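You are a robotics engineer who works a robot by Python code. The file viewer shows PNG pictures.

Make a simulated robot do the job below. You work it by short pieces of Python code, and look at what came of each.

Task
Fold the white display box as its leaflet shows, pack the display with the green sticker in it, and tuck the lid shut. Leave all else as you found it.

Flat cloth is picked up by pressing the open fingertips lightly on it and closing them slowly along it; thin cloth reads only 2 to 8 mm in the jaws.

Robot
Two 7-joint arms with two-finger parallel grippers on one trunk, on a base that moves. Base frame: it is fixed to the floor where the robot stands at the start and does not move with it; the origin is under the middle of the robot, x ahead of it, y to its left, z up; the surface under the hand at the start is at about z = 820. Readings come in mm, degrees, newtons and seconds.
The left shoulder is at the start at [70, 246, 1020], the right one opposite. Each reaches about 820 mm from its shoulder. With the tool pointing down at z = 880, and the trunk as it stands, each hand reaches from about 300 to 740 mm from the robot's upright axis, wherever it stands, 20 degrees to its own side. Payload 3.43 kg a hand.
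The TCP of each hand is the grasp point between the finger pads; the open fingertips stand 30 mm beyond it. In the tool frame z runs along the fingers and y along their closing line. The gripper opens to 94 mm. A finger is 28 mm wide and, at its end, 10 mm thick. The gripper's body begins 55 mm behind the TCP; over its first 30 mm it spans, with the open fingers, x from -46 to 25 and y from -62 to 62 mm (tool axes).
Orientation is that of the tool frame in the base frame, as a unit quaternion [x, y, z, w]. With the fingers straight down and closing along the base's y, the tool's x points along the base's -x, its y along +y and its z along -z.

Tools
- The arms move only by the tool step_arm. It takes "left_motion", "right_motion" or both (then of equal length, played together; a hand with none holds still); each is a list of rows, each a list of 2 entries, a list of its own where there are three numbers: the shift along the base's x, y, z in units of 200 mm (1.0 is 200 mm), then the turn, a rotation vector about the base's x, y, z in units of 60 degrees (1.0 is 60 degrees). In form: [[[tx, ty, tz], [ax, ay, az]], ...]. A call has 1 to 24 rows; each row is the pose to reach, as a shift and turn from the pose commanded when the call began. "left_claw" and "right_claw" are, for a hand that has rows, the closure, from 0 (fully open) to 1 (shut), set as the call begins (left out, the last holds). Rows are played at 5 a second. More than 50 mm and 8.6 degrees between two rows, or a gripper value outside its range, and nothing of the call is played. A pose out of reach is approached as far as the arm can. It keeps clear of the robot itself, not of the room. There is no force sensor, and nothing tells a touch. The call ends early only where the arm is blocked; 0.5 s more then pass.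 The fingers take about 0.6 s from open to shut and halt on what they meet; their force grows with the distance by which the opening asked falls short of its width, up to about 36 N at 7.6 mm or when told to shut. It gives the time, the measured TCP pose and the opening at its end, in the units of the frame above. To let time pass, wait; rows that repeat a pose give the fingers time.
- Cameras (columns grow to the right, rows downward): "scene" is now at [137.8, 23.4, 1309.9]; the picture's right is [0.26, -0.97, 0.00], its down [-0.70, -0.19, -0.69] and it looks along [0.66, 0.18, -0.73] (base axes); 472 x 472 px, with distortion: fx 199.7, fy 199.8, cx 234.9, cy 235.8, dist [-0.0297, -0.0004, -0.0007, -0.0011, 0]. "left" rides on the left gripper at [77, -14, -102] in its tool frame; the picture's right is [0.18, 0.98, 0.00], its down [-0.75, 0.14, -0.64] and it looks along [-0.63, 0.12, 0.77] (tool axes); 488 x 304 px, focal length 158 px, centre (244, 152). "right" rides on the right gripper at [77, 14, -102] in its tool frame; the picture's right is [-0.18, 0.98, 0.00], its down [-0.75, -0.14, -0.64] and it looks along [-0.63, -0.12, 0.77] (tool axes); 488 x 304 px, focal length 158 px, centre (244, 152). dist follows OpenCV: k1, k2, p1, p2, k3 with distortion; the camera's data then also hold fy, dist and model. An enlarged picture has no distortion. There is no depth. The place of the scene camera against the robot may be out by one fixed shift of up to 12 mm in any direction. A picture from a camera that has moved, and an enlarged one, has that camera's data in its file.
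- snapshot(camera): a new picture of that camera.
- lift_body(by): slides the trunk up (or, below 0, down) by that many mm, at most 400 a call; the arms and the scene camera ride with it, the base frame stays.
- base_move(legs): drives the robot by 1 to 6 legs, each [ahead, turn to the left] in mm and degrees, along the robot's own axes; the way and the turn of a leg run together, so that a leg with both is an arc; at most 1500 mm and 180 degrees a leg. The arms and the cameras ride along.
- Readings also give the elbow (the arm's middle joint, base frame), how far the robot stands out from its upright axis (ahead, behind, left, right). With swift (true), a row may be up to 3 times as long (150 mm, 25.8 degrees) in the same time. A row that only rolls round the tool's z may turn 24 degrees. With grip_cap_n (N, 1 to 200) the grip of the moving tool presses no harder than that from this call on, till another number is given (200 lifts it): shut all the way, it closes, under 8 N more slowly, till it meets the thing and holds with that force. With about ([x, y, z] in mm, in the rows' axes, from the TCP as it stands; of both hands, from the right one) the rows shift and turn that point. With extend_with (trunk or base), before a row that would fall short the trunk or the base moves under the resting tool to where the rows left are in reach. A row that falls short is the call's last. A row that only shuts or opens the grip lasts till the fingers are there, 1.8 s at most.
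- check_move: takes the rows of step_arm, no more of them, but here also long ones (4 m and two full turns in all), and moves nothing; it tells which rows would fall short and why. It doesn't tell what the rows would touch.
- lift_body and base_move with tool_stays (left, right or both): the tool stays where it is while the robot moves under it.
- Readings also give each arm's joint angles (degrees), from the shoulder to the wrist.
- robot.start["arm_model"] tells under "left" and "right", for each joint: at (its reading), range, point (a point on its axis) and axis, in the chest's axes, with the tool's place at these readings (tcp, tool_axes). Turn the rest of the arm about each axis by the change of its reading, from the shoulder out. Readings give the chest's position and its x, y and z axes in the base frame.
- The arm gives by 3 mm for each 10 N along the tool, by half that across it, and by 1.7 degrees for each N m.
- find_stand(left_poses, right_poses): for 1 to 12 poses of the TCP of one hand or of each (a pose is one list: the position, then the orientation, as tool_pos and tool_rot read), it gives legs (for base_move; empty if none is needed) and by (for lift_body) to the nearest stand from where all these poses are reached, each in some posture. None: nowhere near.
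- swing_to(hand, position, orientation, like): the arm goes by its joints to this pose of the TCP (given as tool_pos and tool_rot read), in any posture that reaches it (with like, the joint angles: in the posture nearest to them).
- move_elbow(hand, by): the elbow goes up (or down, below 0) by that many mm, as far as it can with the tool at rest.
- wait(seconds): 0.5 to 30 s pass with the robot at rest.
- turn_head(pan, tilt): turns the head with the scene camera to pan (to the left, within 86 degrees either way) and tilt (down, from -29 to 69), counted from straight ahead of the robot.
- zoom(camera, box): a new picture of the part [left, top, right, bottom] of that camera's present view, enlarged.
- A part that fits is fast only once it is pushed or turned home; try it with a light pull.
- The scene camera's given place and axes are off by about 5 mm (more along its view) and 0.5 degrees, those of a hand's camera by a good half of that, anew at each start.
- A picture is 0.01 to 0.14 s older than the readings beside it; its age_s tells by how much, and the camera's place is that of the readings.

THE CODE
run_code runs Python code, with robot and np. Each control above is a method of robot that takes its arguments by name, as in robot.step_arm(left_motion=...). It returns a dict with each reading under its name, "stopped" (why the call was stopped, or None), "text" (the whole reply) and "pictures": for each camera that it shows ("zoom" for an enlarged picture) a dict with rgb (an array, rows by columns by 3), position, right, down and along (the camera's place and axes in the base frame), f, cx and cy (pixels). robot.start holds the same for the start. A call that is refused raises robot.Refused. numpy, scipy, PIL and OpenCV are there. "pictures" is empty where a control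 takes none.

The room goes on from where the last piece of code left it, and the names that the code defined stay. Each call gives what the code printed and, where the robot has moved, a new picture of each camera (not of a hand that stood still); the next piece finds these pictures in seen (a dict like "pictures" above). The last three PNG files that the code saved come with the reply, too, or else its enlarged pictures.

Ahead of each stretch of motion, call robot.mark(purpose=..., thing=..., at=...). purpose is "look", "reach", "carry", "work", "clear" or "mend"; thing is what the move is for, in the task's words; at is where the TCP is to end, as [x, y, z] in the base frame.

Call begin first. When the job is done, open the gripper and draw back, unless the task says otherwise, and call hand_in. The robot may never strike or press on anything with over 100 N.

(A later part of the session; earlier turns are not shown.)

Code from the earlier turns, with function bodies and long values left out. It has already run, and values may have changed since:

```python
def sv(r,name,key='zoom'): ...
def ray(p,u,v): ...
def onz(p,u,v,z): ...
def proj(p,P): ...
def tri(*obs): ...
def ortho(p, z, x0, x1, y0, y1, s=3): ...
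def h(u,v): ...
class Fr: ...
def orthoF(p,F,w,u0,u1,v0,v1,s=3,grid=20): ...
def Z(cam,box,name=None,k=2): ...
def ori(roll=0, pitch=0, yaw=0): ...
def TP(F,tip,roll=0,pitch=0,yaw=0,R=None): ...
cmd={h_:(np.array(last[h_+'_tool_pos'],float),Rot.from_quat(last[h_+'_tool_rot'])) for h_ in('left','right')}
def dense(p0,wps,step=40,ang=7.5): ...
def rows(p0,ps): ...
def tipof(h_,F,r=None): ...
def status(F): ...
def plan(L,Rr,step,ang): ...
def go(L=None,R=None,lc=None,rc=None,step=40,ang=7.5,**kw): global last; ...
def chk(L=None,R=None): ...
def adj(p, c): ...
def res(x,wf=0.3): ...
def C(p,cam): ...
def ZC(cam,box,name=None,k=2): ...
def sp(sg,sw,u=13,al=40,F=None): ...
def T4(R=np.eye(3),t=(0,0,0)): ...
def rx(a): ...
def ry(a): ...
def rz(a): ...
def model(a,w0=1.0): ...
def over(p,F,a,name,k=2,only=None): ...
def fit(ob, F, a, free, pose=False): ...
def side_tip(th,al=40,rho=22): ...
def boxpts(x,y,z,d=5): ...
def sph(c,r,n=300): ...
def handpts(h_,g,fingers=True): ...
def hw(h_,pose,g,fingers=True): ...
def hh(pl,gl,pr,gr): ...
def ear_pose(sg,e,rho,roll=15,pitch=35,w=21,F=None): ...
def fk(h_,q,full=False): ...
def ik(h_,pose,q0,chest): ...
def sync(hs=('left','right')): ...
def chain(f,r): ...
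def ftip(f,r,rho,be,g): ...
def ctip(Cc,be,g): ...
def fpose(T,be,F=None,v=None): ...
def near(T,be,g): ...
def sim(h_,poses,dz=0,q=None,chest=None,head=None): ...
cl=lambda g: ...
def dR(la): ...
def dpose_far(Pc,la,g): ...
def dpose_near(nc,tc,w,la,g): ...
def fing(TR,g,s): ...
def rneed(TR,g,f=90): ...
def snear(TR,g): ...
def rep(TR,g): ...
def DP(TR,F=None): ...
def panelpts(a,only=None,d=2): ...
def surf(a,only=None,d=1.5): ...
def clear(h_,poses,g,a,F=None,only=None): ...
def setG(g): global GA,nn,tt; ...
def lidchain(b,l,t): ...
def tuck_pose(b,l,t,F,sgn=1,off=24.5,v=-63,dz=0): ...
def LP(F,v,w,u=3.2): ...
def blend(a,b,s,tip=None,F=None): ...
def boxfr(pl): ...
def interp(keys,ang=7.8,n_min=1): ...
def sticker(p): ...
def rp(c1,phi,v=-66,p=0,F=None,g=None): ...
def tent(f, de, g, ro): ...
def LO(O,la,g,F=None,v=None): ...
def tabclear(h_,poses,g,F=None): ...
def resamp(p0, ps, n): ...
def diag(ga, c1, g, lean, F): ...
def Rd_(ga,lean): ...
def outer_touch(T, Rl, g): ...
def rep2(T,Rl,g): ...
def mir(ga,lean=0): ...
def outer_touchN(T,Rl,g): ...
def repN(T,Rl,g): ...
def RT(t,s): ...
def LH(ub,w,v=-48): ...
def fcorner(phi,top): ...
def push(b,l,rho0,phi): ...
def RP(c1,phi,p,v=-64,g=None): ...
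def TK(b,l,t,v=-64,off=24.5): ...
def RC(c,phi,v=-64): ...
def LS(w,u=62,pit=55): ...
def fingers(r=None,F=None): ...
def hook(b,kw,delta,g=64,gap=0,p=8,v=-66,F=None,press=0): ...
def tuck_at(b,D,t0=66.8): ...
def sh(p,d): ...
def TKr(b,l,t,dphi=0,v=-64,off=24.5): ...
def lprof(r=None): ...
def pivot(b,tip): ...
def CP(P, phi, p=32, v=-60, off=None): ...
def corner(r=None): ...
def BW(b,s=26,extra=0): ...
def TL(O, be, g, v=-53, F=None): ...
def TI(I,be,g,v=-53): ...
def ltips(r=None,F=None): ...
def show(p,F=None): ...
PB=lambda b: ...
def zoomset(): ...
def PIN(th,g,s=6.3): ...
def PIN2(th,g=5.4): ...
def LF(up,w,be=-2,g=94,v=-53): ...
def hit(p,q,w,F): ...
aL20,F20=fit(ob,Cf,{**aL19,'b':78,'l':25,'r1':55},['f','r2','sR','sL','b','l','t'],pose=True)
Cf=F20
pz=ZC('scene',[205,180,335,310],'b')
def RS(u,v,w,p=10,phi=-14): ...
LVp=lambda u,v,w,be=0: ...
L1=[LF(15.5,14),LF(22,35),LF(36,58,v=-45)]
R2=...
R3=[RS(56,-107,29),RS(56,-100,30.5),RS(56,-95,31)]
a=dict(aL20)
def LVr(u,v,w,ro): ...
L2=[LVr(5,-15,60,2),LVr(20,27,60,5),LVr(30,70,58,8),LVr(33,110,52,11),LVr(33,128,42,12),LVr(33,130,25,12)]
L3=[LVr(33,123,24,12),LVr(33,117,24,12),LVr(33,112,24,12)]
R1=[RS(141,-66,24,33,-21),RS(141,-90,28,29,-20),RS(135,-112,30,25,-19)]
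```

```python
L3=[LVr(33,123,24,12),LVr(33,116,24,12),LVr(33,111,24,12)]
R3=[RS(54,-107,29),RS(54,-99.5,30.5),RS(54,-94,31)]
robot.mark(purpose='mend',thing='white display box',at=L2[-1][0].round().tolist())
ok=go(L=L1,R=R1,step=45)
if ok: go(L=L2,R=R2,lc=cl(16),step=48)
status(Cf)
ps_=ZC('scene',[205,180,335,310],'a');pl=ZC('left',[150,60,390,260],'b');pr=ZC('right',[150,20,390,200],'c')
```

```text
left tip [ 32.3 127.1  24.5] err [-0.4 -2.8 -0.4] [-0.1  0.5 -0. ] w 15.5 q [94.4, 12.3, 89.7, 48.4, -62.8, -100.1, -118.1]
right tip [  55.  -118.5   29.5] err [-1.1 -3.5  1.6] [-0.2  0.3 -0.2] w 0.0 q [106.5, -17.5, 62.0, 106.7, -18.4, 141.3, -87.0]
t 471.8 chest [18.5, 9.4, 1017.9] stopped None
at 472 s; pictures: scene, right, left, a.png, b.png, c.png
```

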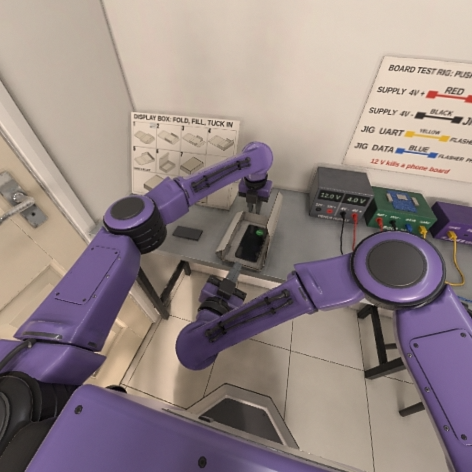

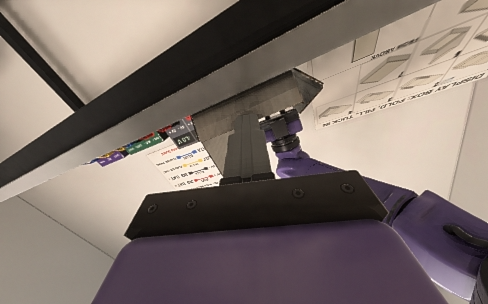

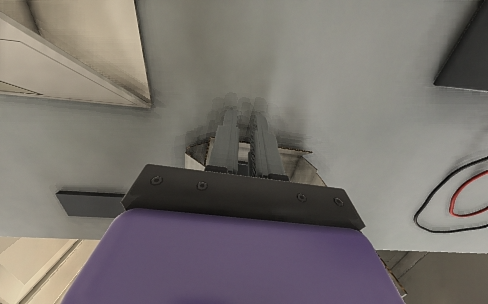

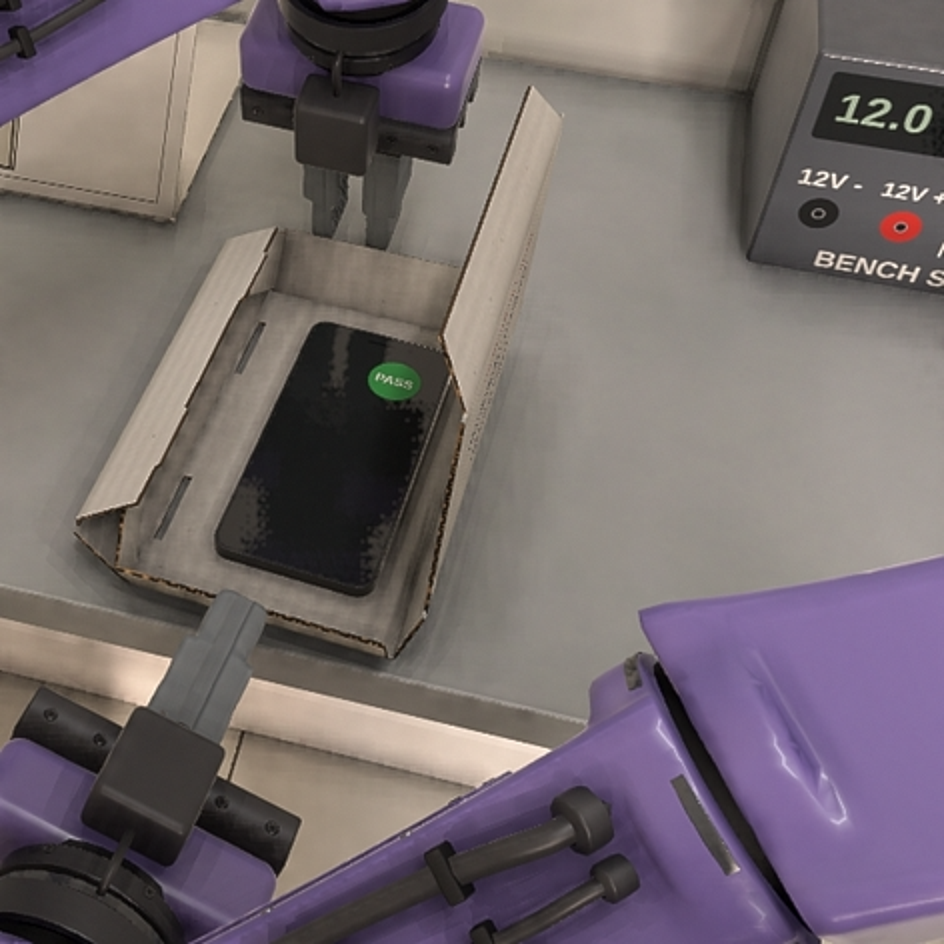

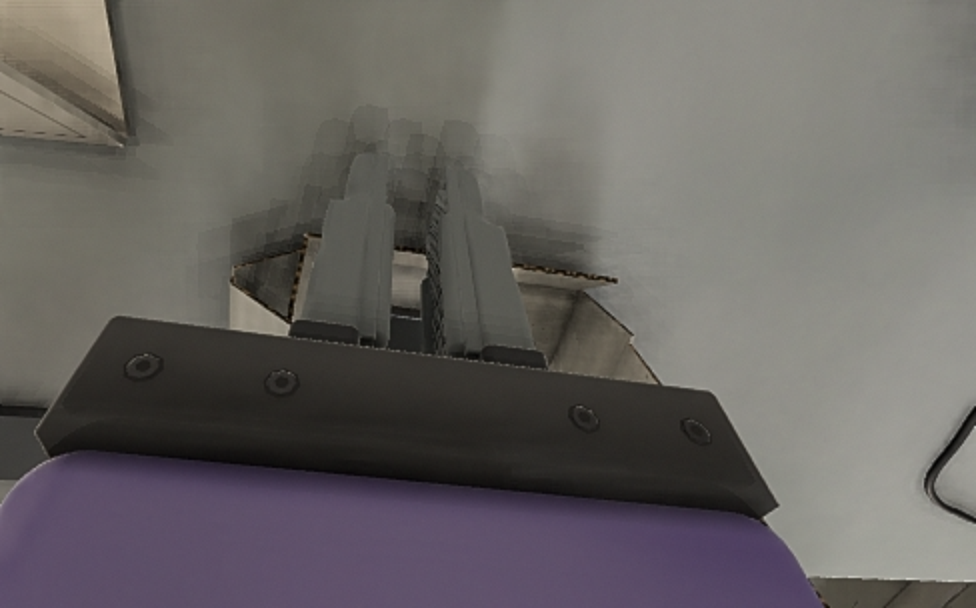

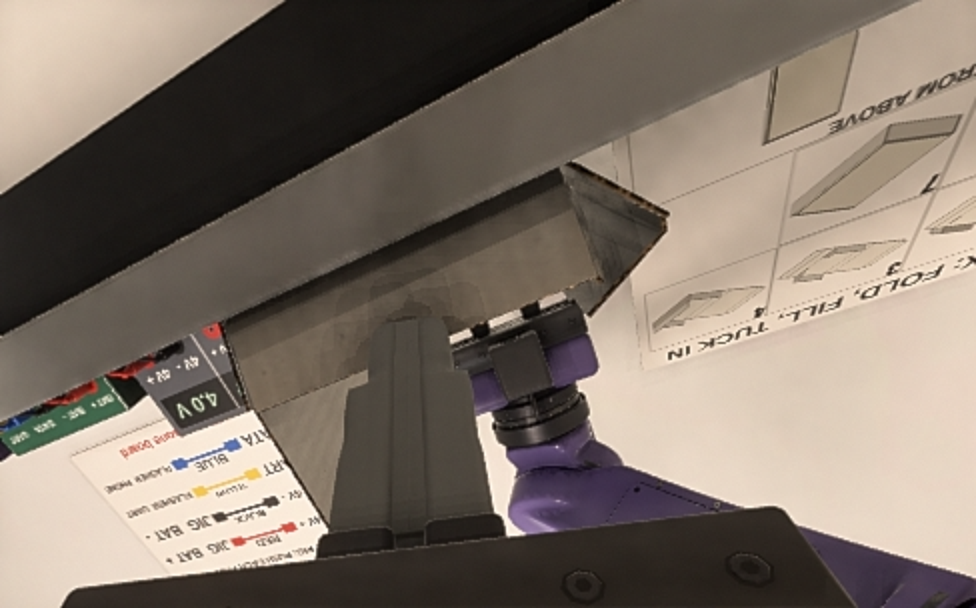

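```python
L3=[LVr(33,124,24,12),LVr(33,118,24,12),LVr(33,113,24,12)]
R3=[RS(54,-105,28.5),RS(54,-98,30),RS(54,-92,30.5)]
robot.mark(purpose='work',thing='white display box',at=L3[-1][0].round().tolist())
go(L=L3,R=R3)
status(Cf)
ps_=ZC('scene',[205,180,335,310],'a');ps2=ZC('scene',[212,232,272,292],'b');ps3=ZC('scene',[228,200,272,244],'c')
```

```text
left tip [ 32.6 112.1  23.9] err [-0.3 -0.9 -0.1] [ 0.1  0.2 -0. ] w 15.5 q [94.4, 16.5, 89.9, 56.6, -63.3, -100.5, -113.9]
right tip [ 53.4 -94.   30.9] err [-0.6 -2.   0.5] [-0.1  0.3 -0. ] w 0.0 q [103.9, -14.4, 62.7, 104.6, -20.1, 137.7, -88.5]
t 472.9 chest [19.0, 10.2, 1016.1] stopped None
at 473 s; pictures: scene, right, left, a.png, b.png, c.png
```

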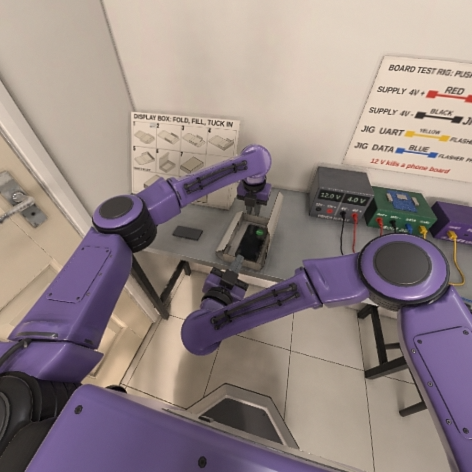

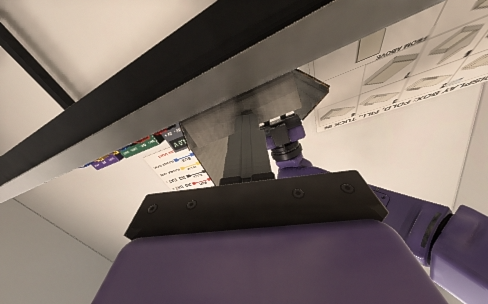

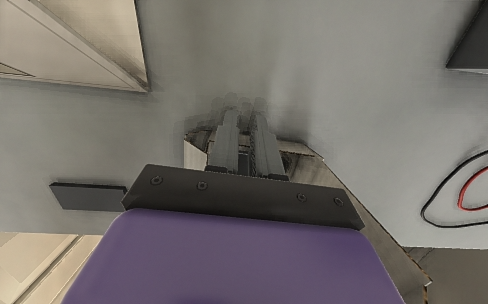

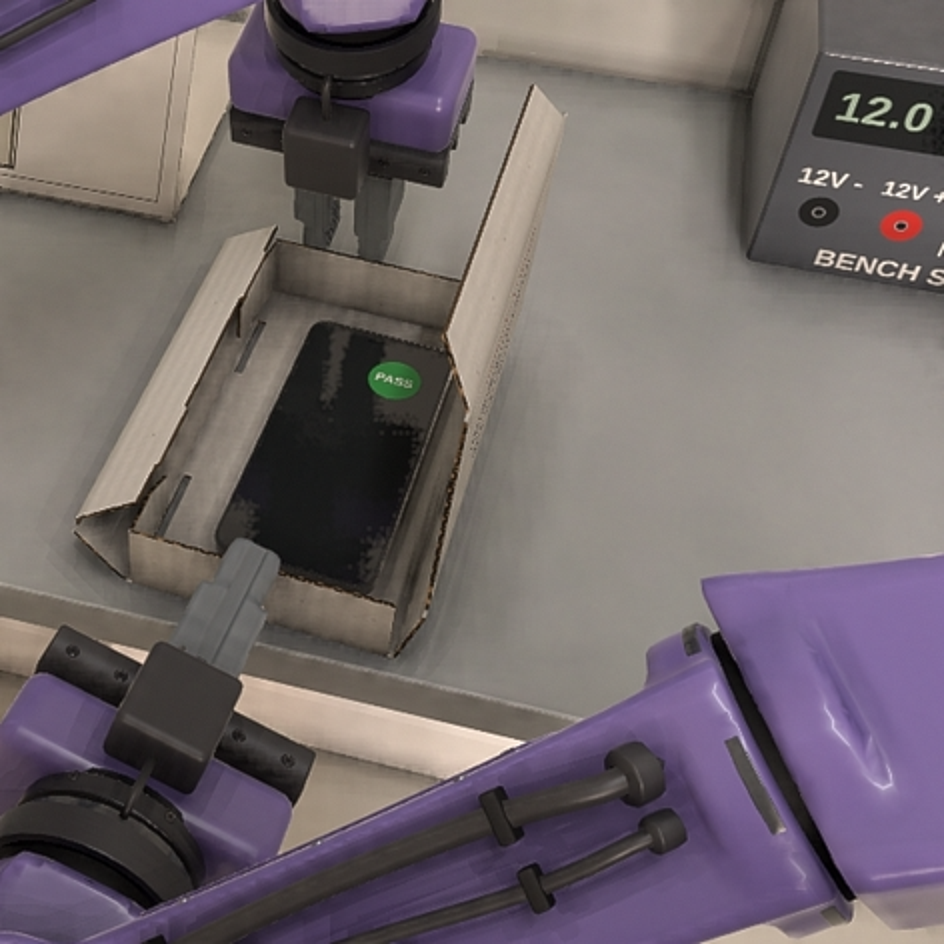

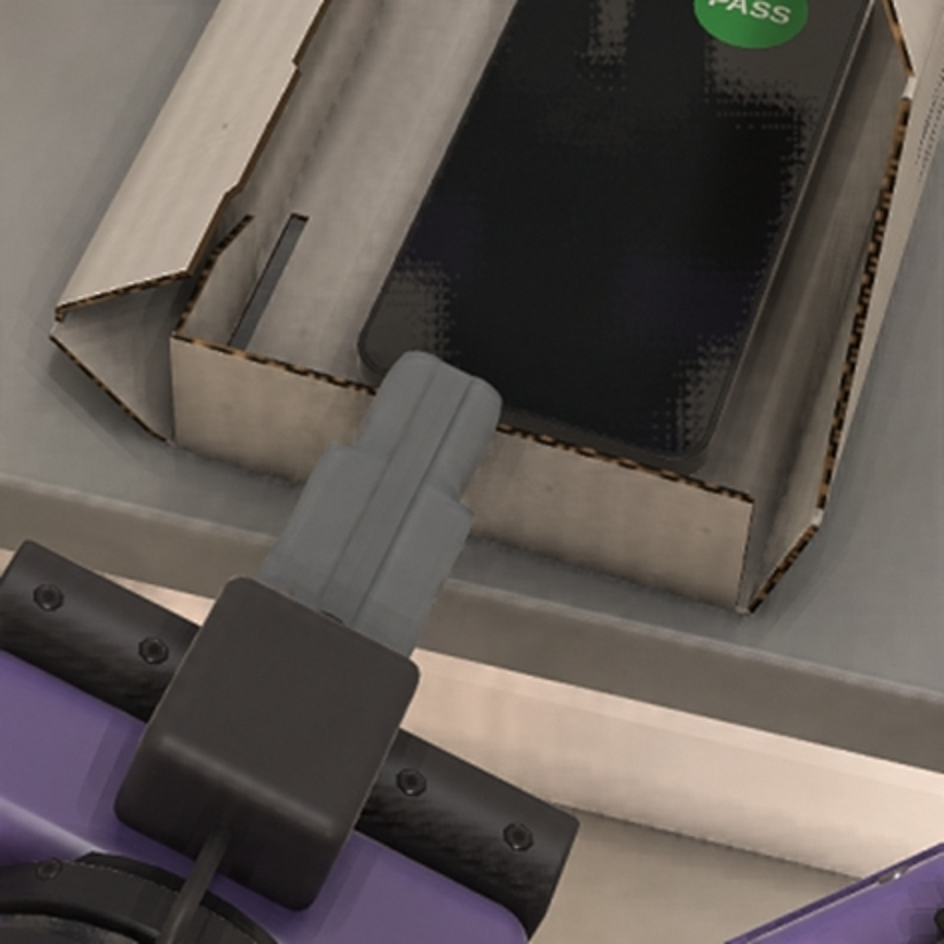

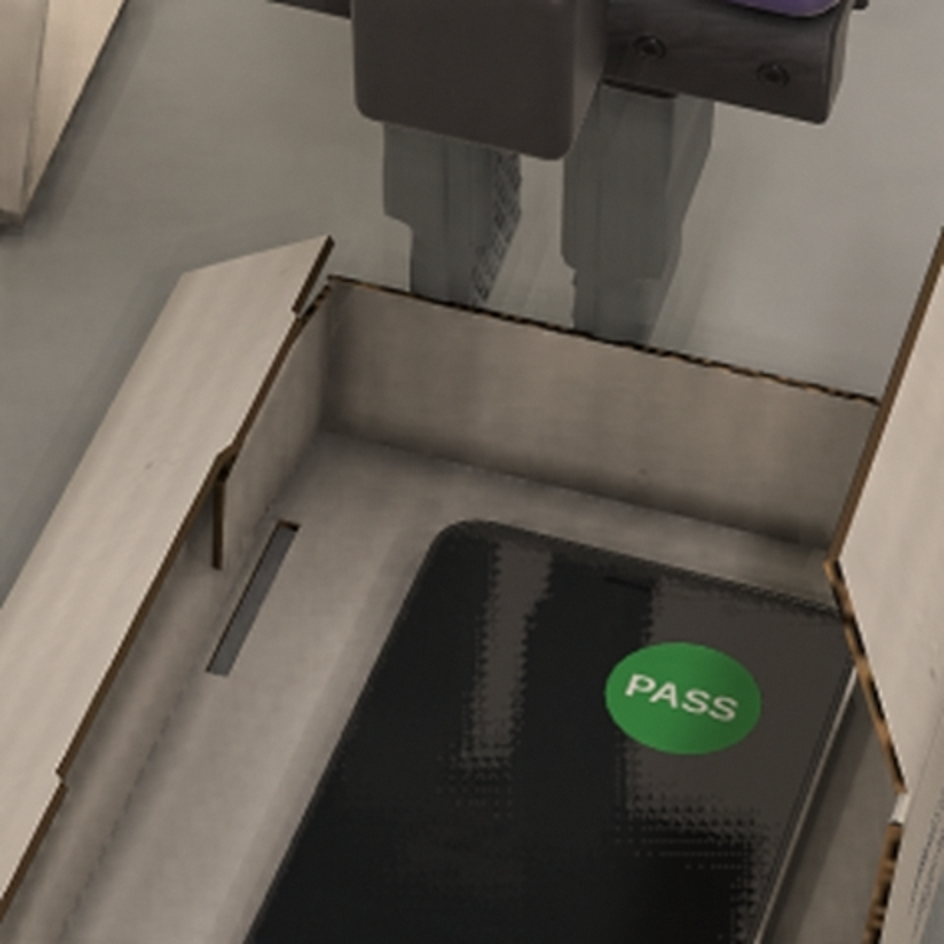

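```python
ob=[(ps2,'front',0,(168,440)),(ps2,'front',1,(53,335)),(ps2,'inner',0,(59,309)),(ps2,'inner',1,(187,272)),(ps2,'sideR',1,(175,336)),(ps2,'slotR',0,(293,213)),(ps2,'slotR',1,(308,217)),(ps2,'back',0,(748,611)),(ps2,'back',1,(820,518)),(ps2,'sideR',2,(757,499)),(ps2,'earR',2,(250,216)),
    (ps3,'sideL',1,(331,277)),(ps3,'slotL',3,(281,521)),(ps3,'slotL',2,(300,526)),(ps3,'slotL',0,(206,672)),(ps3,'slotL',1,(224,675)),(ps3,'earL',1,(217,568)),(ps3,'inner',11,(184,273)),(ps3,'inner',10,(331,238)),
    (ps_,'lid',2,(566,113)),(ps_,'tuck',2,(535,85)),(ps_,'tuck',1,(446,335)),(ps_,'tuck',0,(467,411))]
aL21,F21=fit(ob,Cf,{**aL20,'sR':90,'sL':88},['f','r2','sR','sL','eR','eL','b','l','t'],pose=True)
over(ps_,F21,aL21,'a'); over(ps2,F21,aL21,'b'); over(ps3,F21,aL21,'c')
```

```text
{'f': 48.2, 'r2': 42.7, 'sR': 91.8, 'sL': 88.1, 'eR': 89.6, 'eL': 85.0, 'b': 70.7, 'l': 18.7, 't': 33.7, 'du': 0.9, 'dv': -2.8, 'dth': 0.5} res mm [-0.4, 0.9, -0.9, -0.5, -0.2, -0.1, 0.2, 0.1, -1.0, -0.6, 0.1, 0.8, 0.4, 0.9, -0.7, 0.1, 0.3, 1.8, -0.0, -0.0, 0.1, -0.2, -1.0, -0.4, 0.1, -0.0, 0.4, -0.0, 0.4, -0.0, 0.9, 0.3, 0.0, -0.0, 0.2, 0.0, 0.1, -0.4, 0.5, -1.2, -0.5, -2.0, -0.5, -1.1, 1.2, 0.4]
at 473 s; pictures: a.png, b.png, c.png
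```

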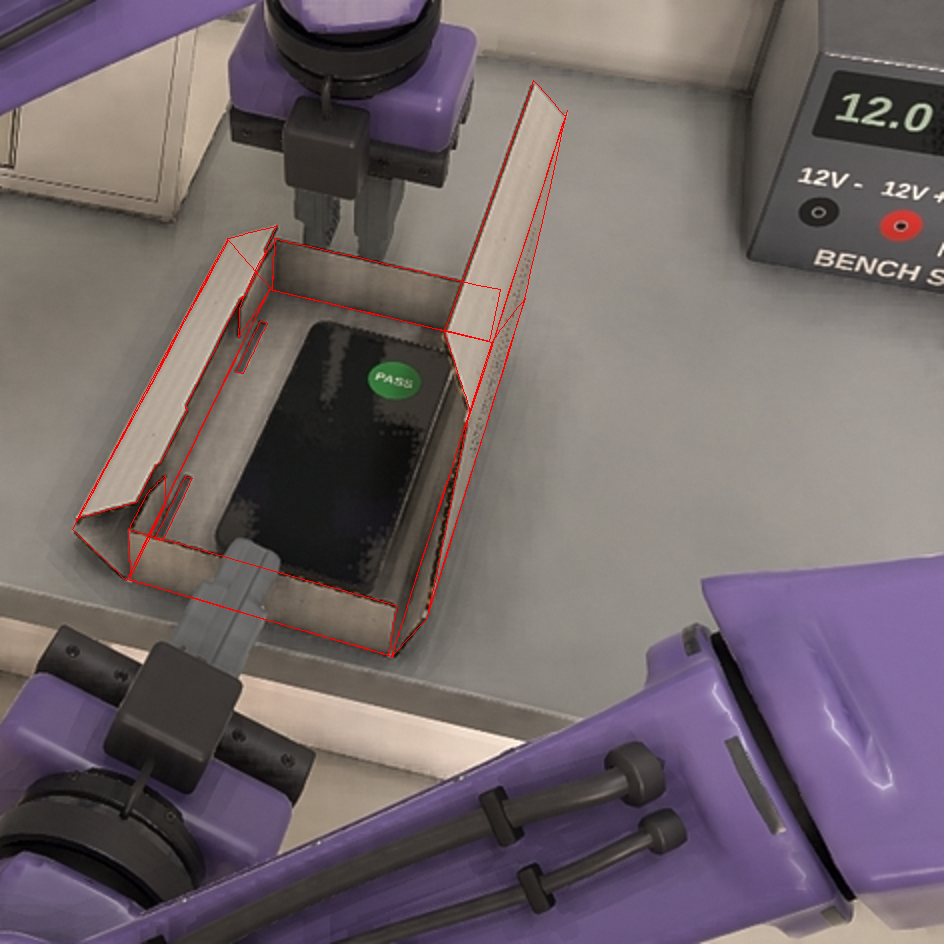

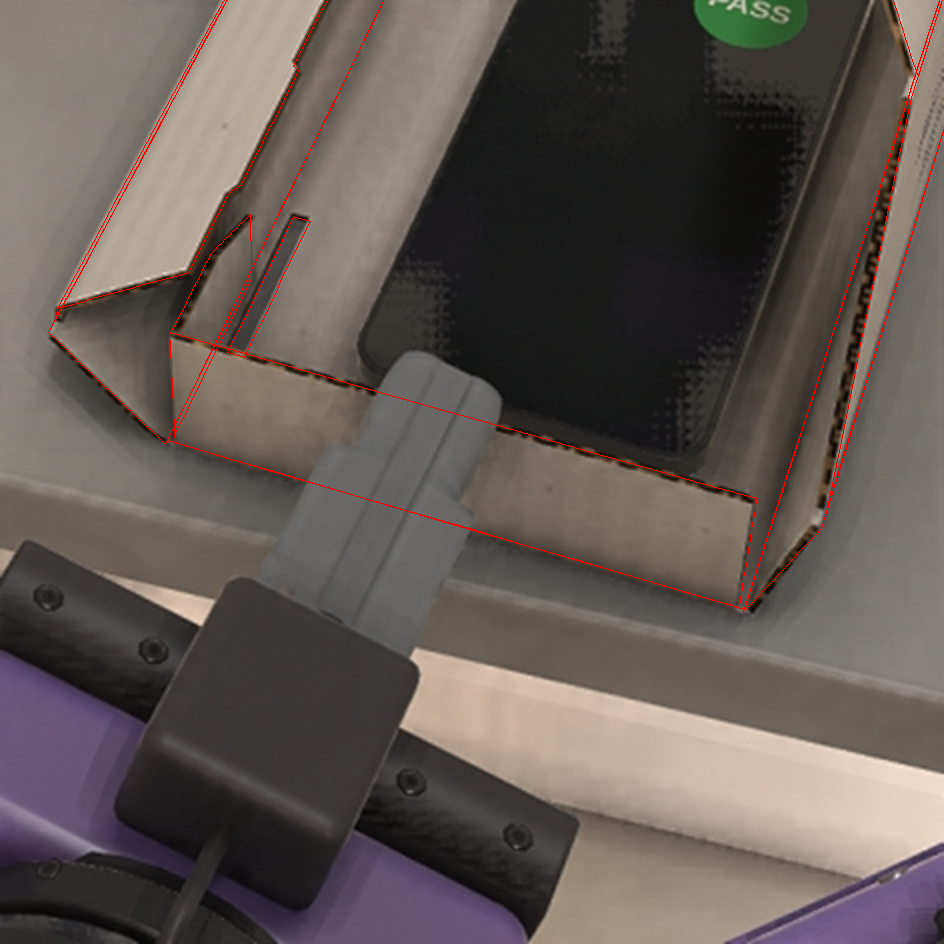

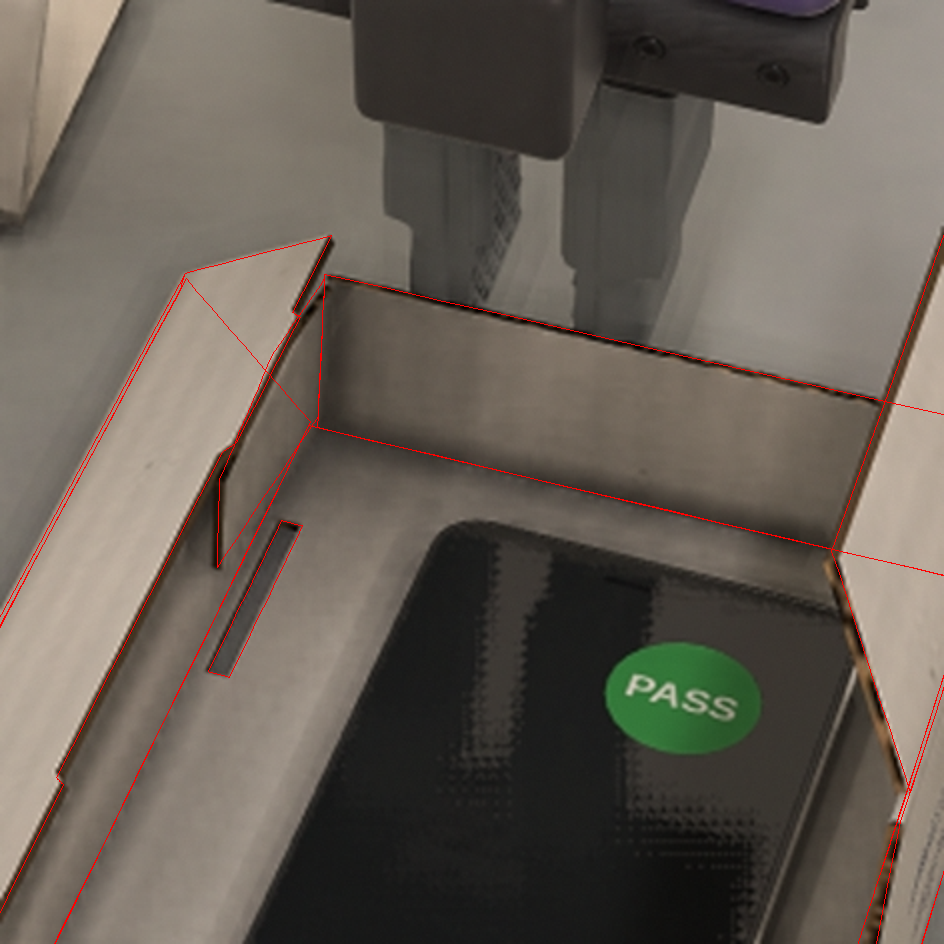

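```python
Cf=F21
pw=ZC('scene',[165,215,225,275],'a')
VL=-62
aR={**aL21,'sR':78,'sL':78,'r1':55,'r2':43}
def TT(f,r,ro,off=0,back=0,g=16):
    O,la,rho,r_,ear=tent(f,f+r-180,g,ro); b=np.radians(la)
    O=O+off*np.array([np.cos(b),np.sin(b)])+back*np.array([-np.sin(b),np.cos(b)])
    return TL(O,la,g,VL),(O.round(1),round(la,1),round(rho,1),ear)
for f,r,ro in((48.5,112,27),(56,110,26.5),(64,106,26),(72,103,26),(80,101,25.5),(86,101,25),(90,102,25)): print(f,r,TT(f,r,ro)[1])
T0=TT(48.5,112,27,-2,3)[0]; T0b=TT(48.5,112,27,-3,24)[0]
P=Cf.l(hw('left',T0,16)); print('lowest',P[P[:,2].argsort()[:1]].round(0), P[(P[:,0]<-90)][:,2].min())
RBk=CP([115.2,8.5],-15,p=10,v=-74)
R4=[RS(54,-103,29.5),RS(62,-114,28),RS(85,-119,27),RS(110,-119,26),RS(130,-112,23),sh(RBk,[3.5,-18,2]),sh(RBk,[2,-5,0.5]),RBk]
print(clear('right',R4,0,aR,Cf),tabclear('right',R4,0))
L4=[LVr(33,123,28,12),LVr(30,125,46,11),TP(Cf,[14,95,66],R=rx(9)@ori(0,8,-90)),TP(Cf,[-12,45,68],R=rx(6)@ori(0,22,-90)),TP(Cf,[-32,-10,60],R=rx(3)@ori(0,38,-90)),TP(Cf,[-42,-48,48],R=rx(0)@ori(0,52,-90)),T0b,T0]
ps,n=plan(L4,R4,45,8.3); print(n)
print(clear('left',ps['left'],16,aR,Cf))
chk(L=ps['left'],R=ps['right'])
sim('left',ps['left'][::3]+[T0]);
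```

```text
48.5 112 (array([-18.5,  20.3]), np.float64(57.8), np.float64(11.9), [np.float64(35.8), np.float64(36.5), np.float64(37.2)])
56 110 (array([-15.4,  22.2]), np.float64(54.5), np.float64(11.4), [np.float64(35.2), np.float64(35.7), np.float64(36.2)])
64 106 (array([-12.1,  23.6]), np.float64(52.8), np.float64(10.5), [np.float64(35.3), np.float64(35.6), np.float64(36.0)])
72 103 (array([-8.7, 25.1]), np.float64(47.8), np.float64(10.1), [np.float64(35.3), np.float64(35.4), np.float64(35.6)])
80 101 (array([-5.2, 25.6]), np.float64(44.1), np.float64(9.4), [np.float64(35.3), np.float64(35.3), np.float64(35.3)])
86 101 (array([-2.5, 25.5]), np.float64(40.7), np.float64(9.0), [np.float64(35.6), np.float64(35.3), np.float64(35.1)])
90 102 (array([-0.8, 25.6]), np.float64(35.7), np.float64(9.2), [np.float64(36.0), np.float64(35.6), np.float64(35.2)])
lowest [[-27. -76.  11.]] 27.196442503243134
[2.0, 13.0, 18.0, 17.0, 15.0, 2.0, 0.0, 0.0] [15.0, 20.0, 24.0, 23.0, 16.0, 3.0, 2.0, 1.0]
11
[7.0, 16.0, 16.0, 20.0, 25.0, 27.0, 31.0, 28.0, 29.0, 18.0, 0.0]
every row is in reach
[  95.   14.   90.   52.  -63. -101. -116.] 0.0 elb [357. 286.  24.] wr [638. 104.  48.]
[  95.   31.   97.   68.  -49. -103. -116.] 0.0 elb [331. 372.  25.] wr [611. 196.  82.]
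[  84.   54.  104.   87.  -33.  -95. -126.] 0.0 elb [264. 463. -13.] wr [560. 312.  38.]
[  71.   65.  107.   94.  -18.  -85. -143.] 0.0 elb [211. 498. -39.] wr [522. 370. -41.]
[  70.   64.  107.   95.  -20.  -81. -143.] 0.0 elb [216. 494. -44.] wr [520. 352. -51.]
at 473 s; pictures: scene, a.png
```

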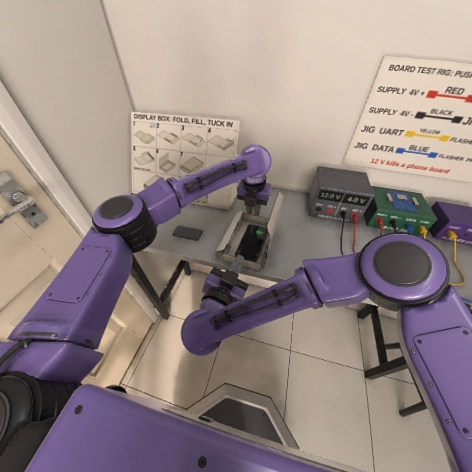

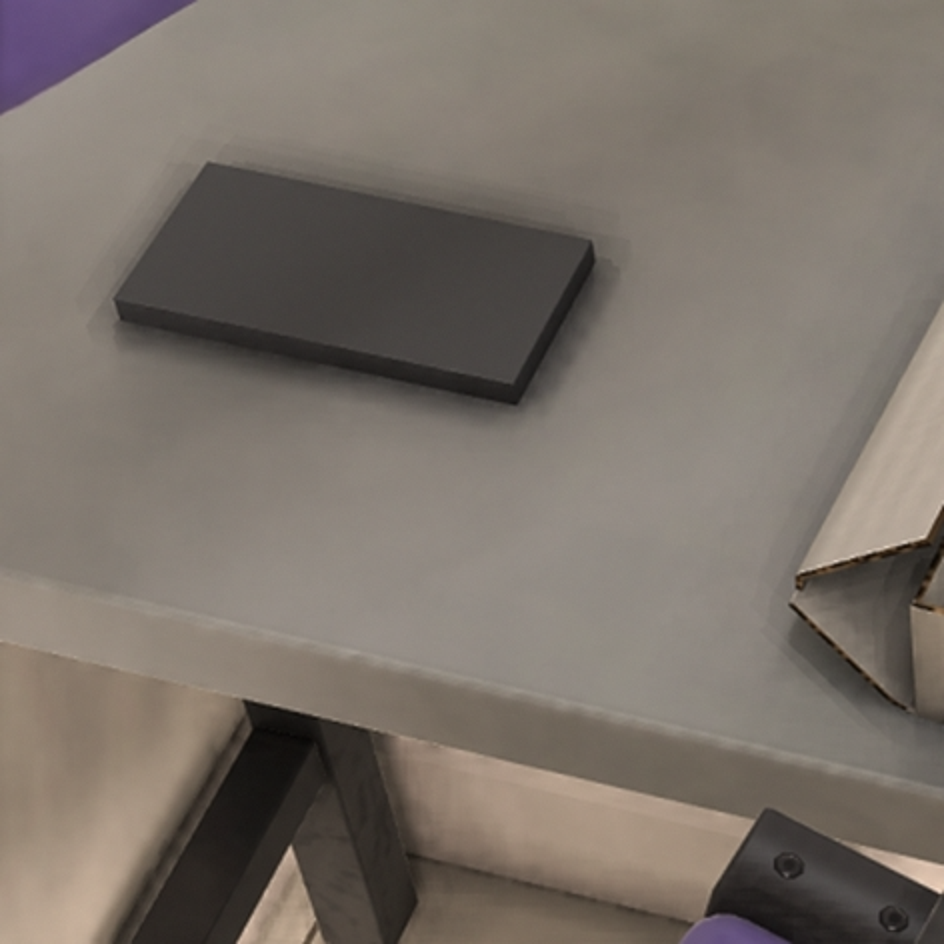

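```python
RBk=CP([115.4,9.5],-15,p=10,v=-74)
R4=[RS(54,-103,29.5),RS(62,-114,28),RS(85,-119,27),RS(110,-119,26),RS(131,-112,24),sh(RBk,[6,-16,2]),sh(RBk,[5,-2,0.5]),sh(RBk,[2.5,0,0])]
T0b=TT(48.5,106,27,-3,14)[0]
L4[-2:]=[T0b]
robot.mark(purpose='reach',thing='white display box',at=T0b[0].round().tolist())
go(L=L4,R=R4,step=45,ang=8.3)
status(Cf); print(ltips(),corner())
ps_=ZC('scene',[205,180,335,310],'a');ps2=ZC('scene',[212,232,248,268],'b');pr=ZC('right',[215,60,335,170],'c')
```

```text
left tip [-28.9 -64.3  29.2] err [-0.6 -2.3 -1.3] [ 0.6  0.4 -0.2] w 15.5 q [63.6, 65.2, 111.6, 93.2, -14.6, -82.8, -148.7]
right tip [129.4 -74.5  19.7] err [-0.8 -2.4  1.6] [ 0.1 -0.   0.1] w 0.0 q [105.8, -2.1, 55.8, 118.2, -25.0, 136.0, -81.5]
t 475.7 chest [18.0, 10.4, 1021.0] stopped None
[array([-32.4, -64.2,  22.2]), array([-25.4, -64.4,  36.1])] [116.1 -76.4   8.9]
at 476 s; pictures: scene, right, left, a.png, b.png, c.png
```

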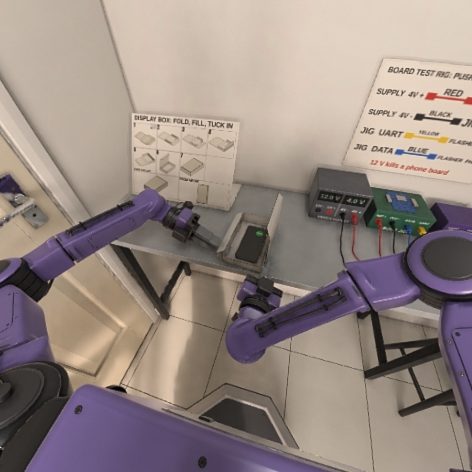

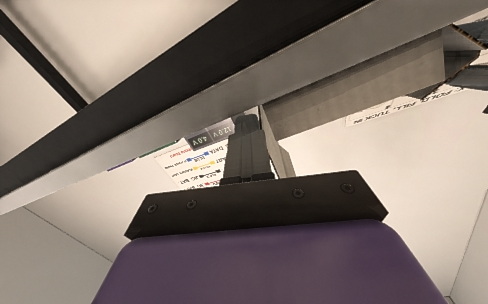

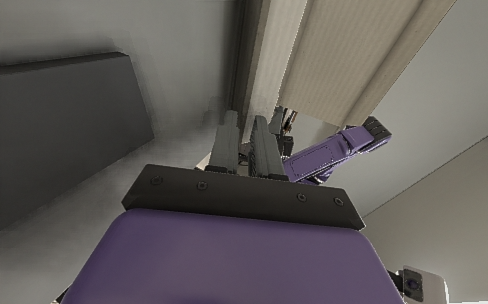

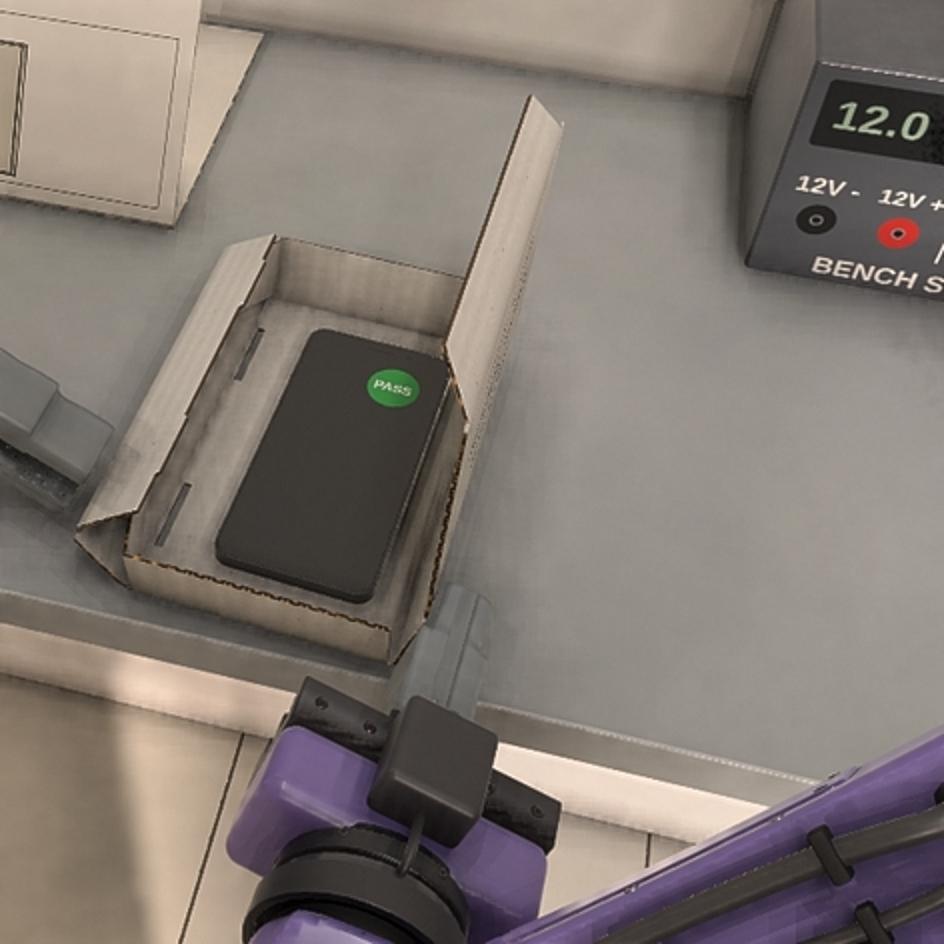

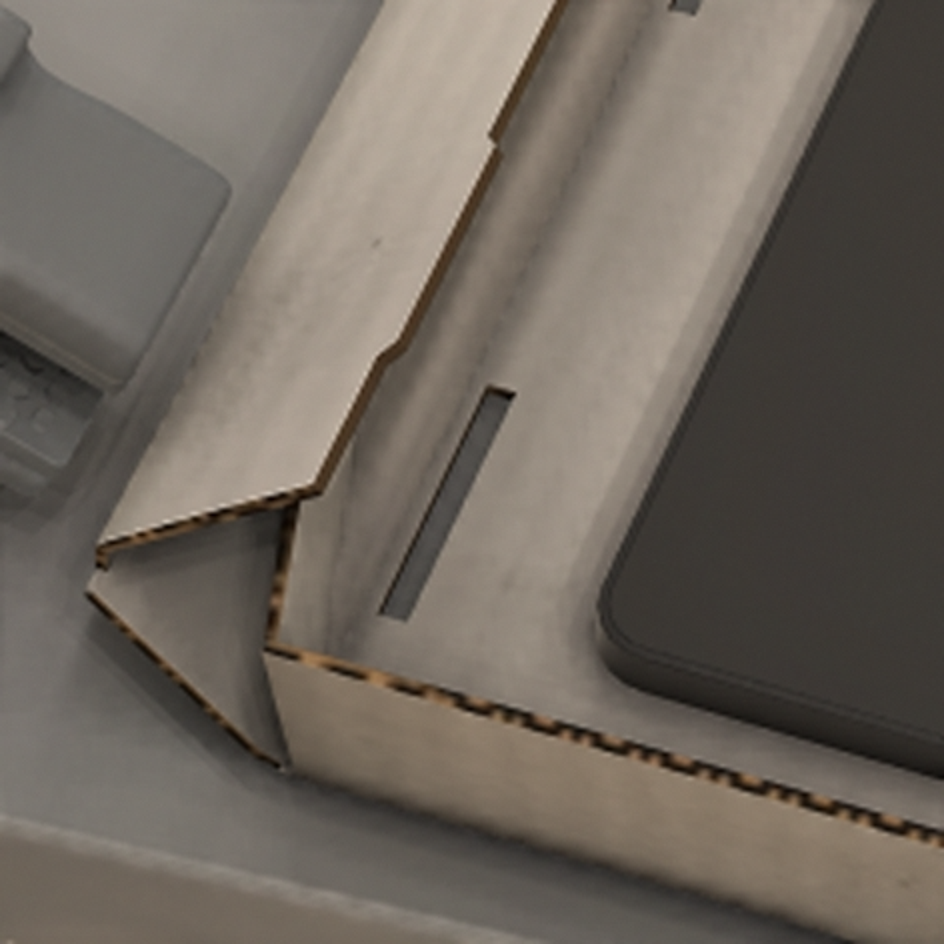

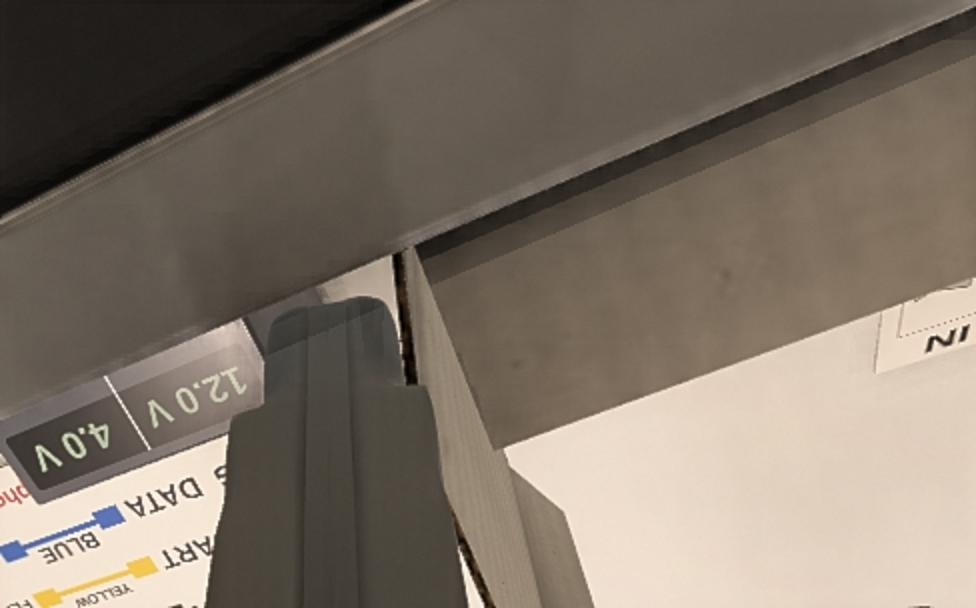

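```python
ps3=ZC('scene',[228,200,272,244],'c'); pl=ZC('left',[190,80,310,200],'b')
ob=[(ps2,'front',0,(283,768)),(ps2,'front',1,(88,594)),(ps2,'inner',0,(101,548)),(ps2,'inner',1,(318,489)),(ps2,'sideR',1,(267,650)),(ps2,'slotR',3,(381,613)),(ps2,'slotR',2,(406,619)),(ps2,'slotR',0,(489,385)),(ps2,'slotR',1,(515,392)),
    (ps_,'back',0,(392,663)),(ps_,'back',1,(425,622)),(ps_,'sideR',2,(391,630)),(ps_,'sideL',1,(280,237)),(ps_,'slotL',3,(259,328)),(ps_,'slotL',0,(235,378)),(ps_,'inner',11,(230,245)),(ps_,'inner',10,(274,234)),
    (ps_,'lid',2,(563,122)),(ps_,'tuck',2,(531,95)),(ps_,'tuck',1,(444,344)),(ps_,'tuck',0,(466,423))]
aL22,F22=fit(ob,Cf,aR,['f','r2','sR','sL','b','l','t'],pose=True)
over(ps2,F22,aL22,'a'); over(pl,F22,aL22,'b',only=['front','ridge','inner']); over(pr,F22,aL22,'c',only=['back','sideR'])
print(ltips(F=F22))
```

```text
{'f': 48.5, 'r2': 42.1, 'sR': 77.4, 'sL': 69.9, 'b': 70.6, 'l': 18.8, 't': 34.3, 'du': -0.2, 'dv': -0.1, 'dth': 0.2} res mm [-0.4, 0.2, -0.3, -1.1, 0.1, -0.4, -0.0, -0.5, -0.9, -0.6, 0.1, 0.4, 0.5, 0.6, 0.1, 0.5, 0.3, 0.6, -0.6, 0.3, 0.3, 1.6, -0.1, 0.2, -0.1, -0.0, 0.2, 0.3, 0.1, 0.5, -1.2, 0.5, 1.0, -0.2, 0.5, -1.0, -0.3, -1.8, -0.5, -0.6, 1.1, -0.3]
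[array([-32.4, -64. ,  22.2]), array([-25.4, -64.2,  36.1])]
at 476 s; pictures: a.png, b.png, c.png
```

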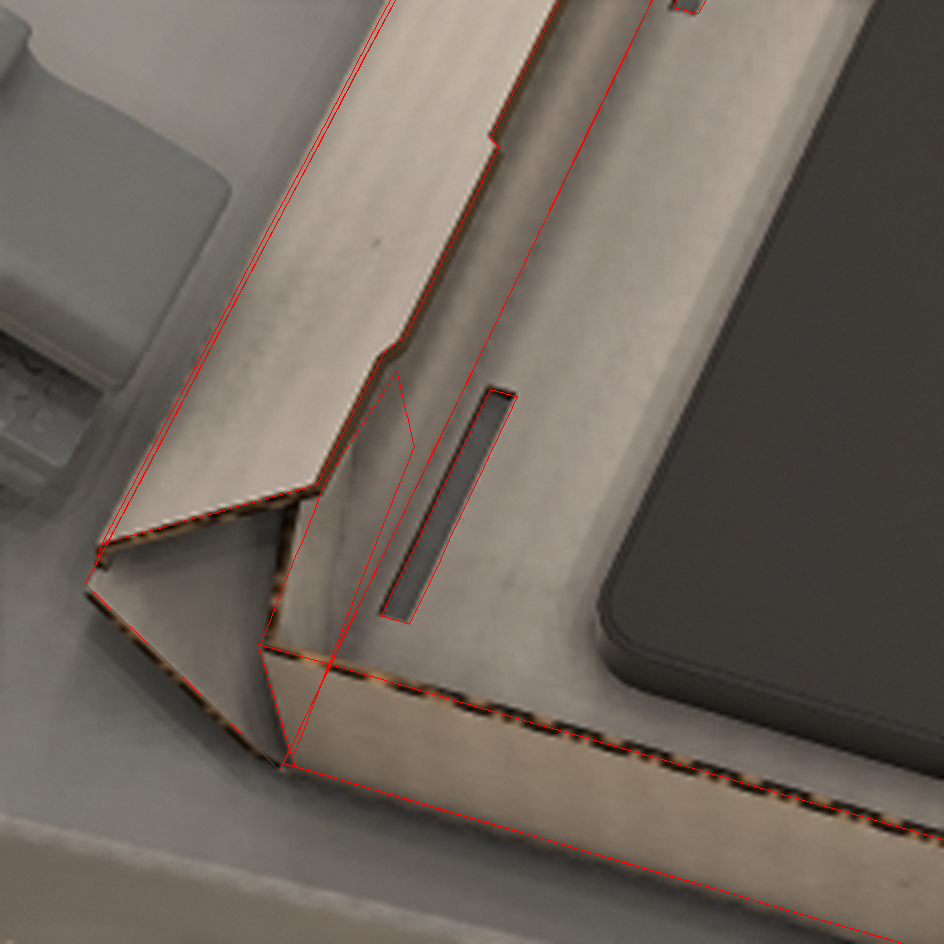

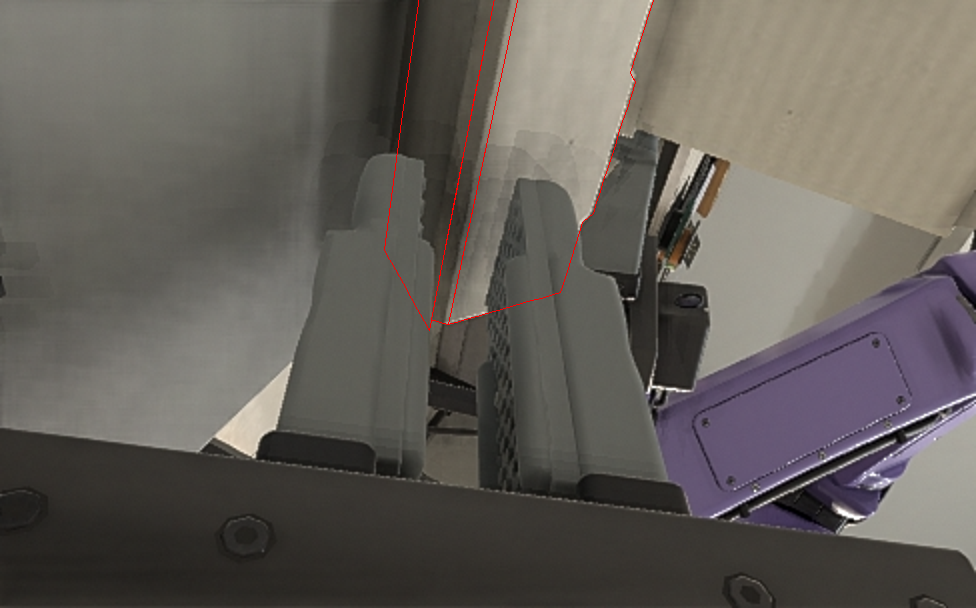

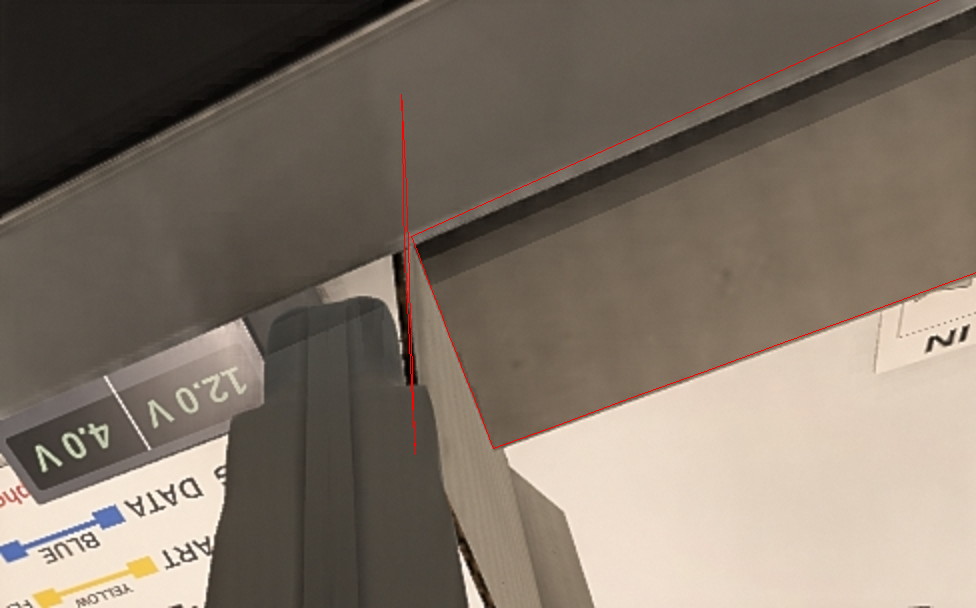

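```python
ps3=ZC('scene',[234,204,272,236],'a'); over(ps3,F22,aL22,'b',only=['sideL','earL','slotL'])
over(ps3,F22,{**aL22,'sL':78},'c',only=['sideL','earL','slotL'])
```

```text
at 476 s; pictures: a.png, b.png, c.png
```

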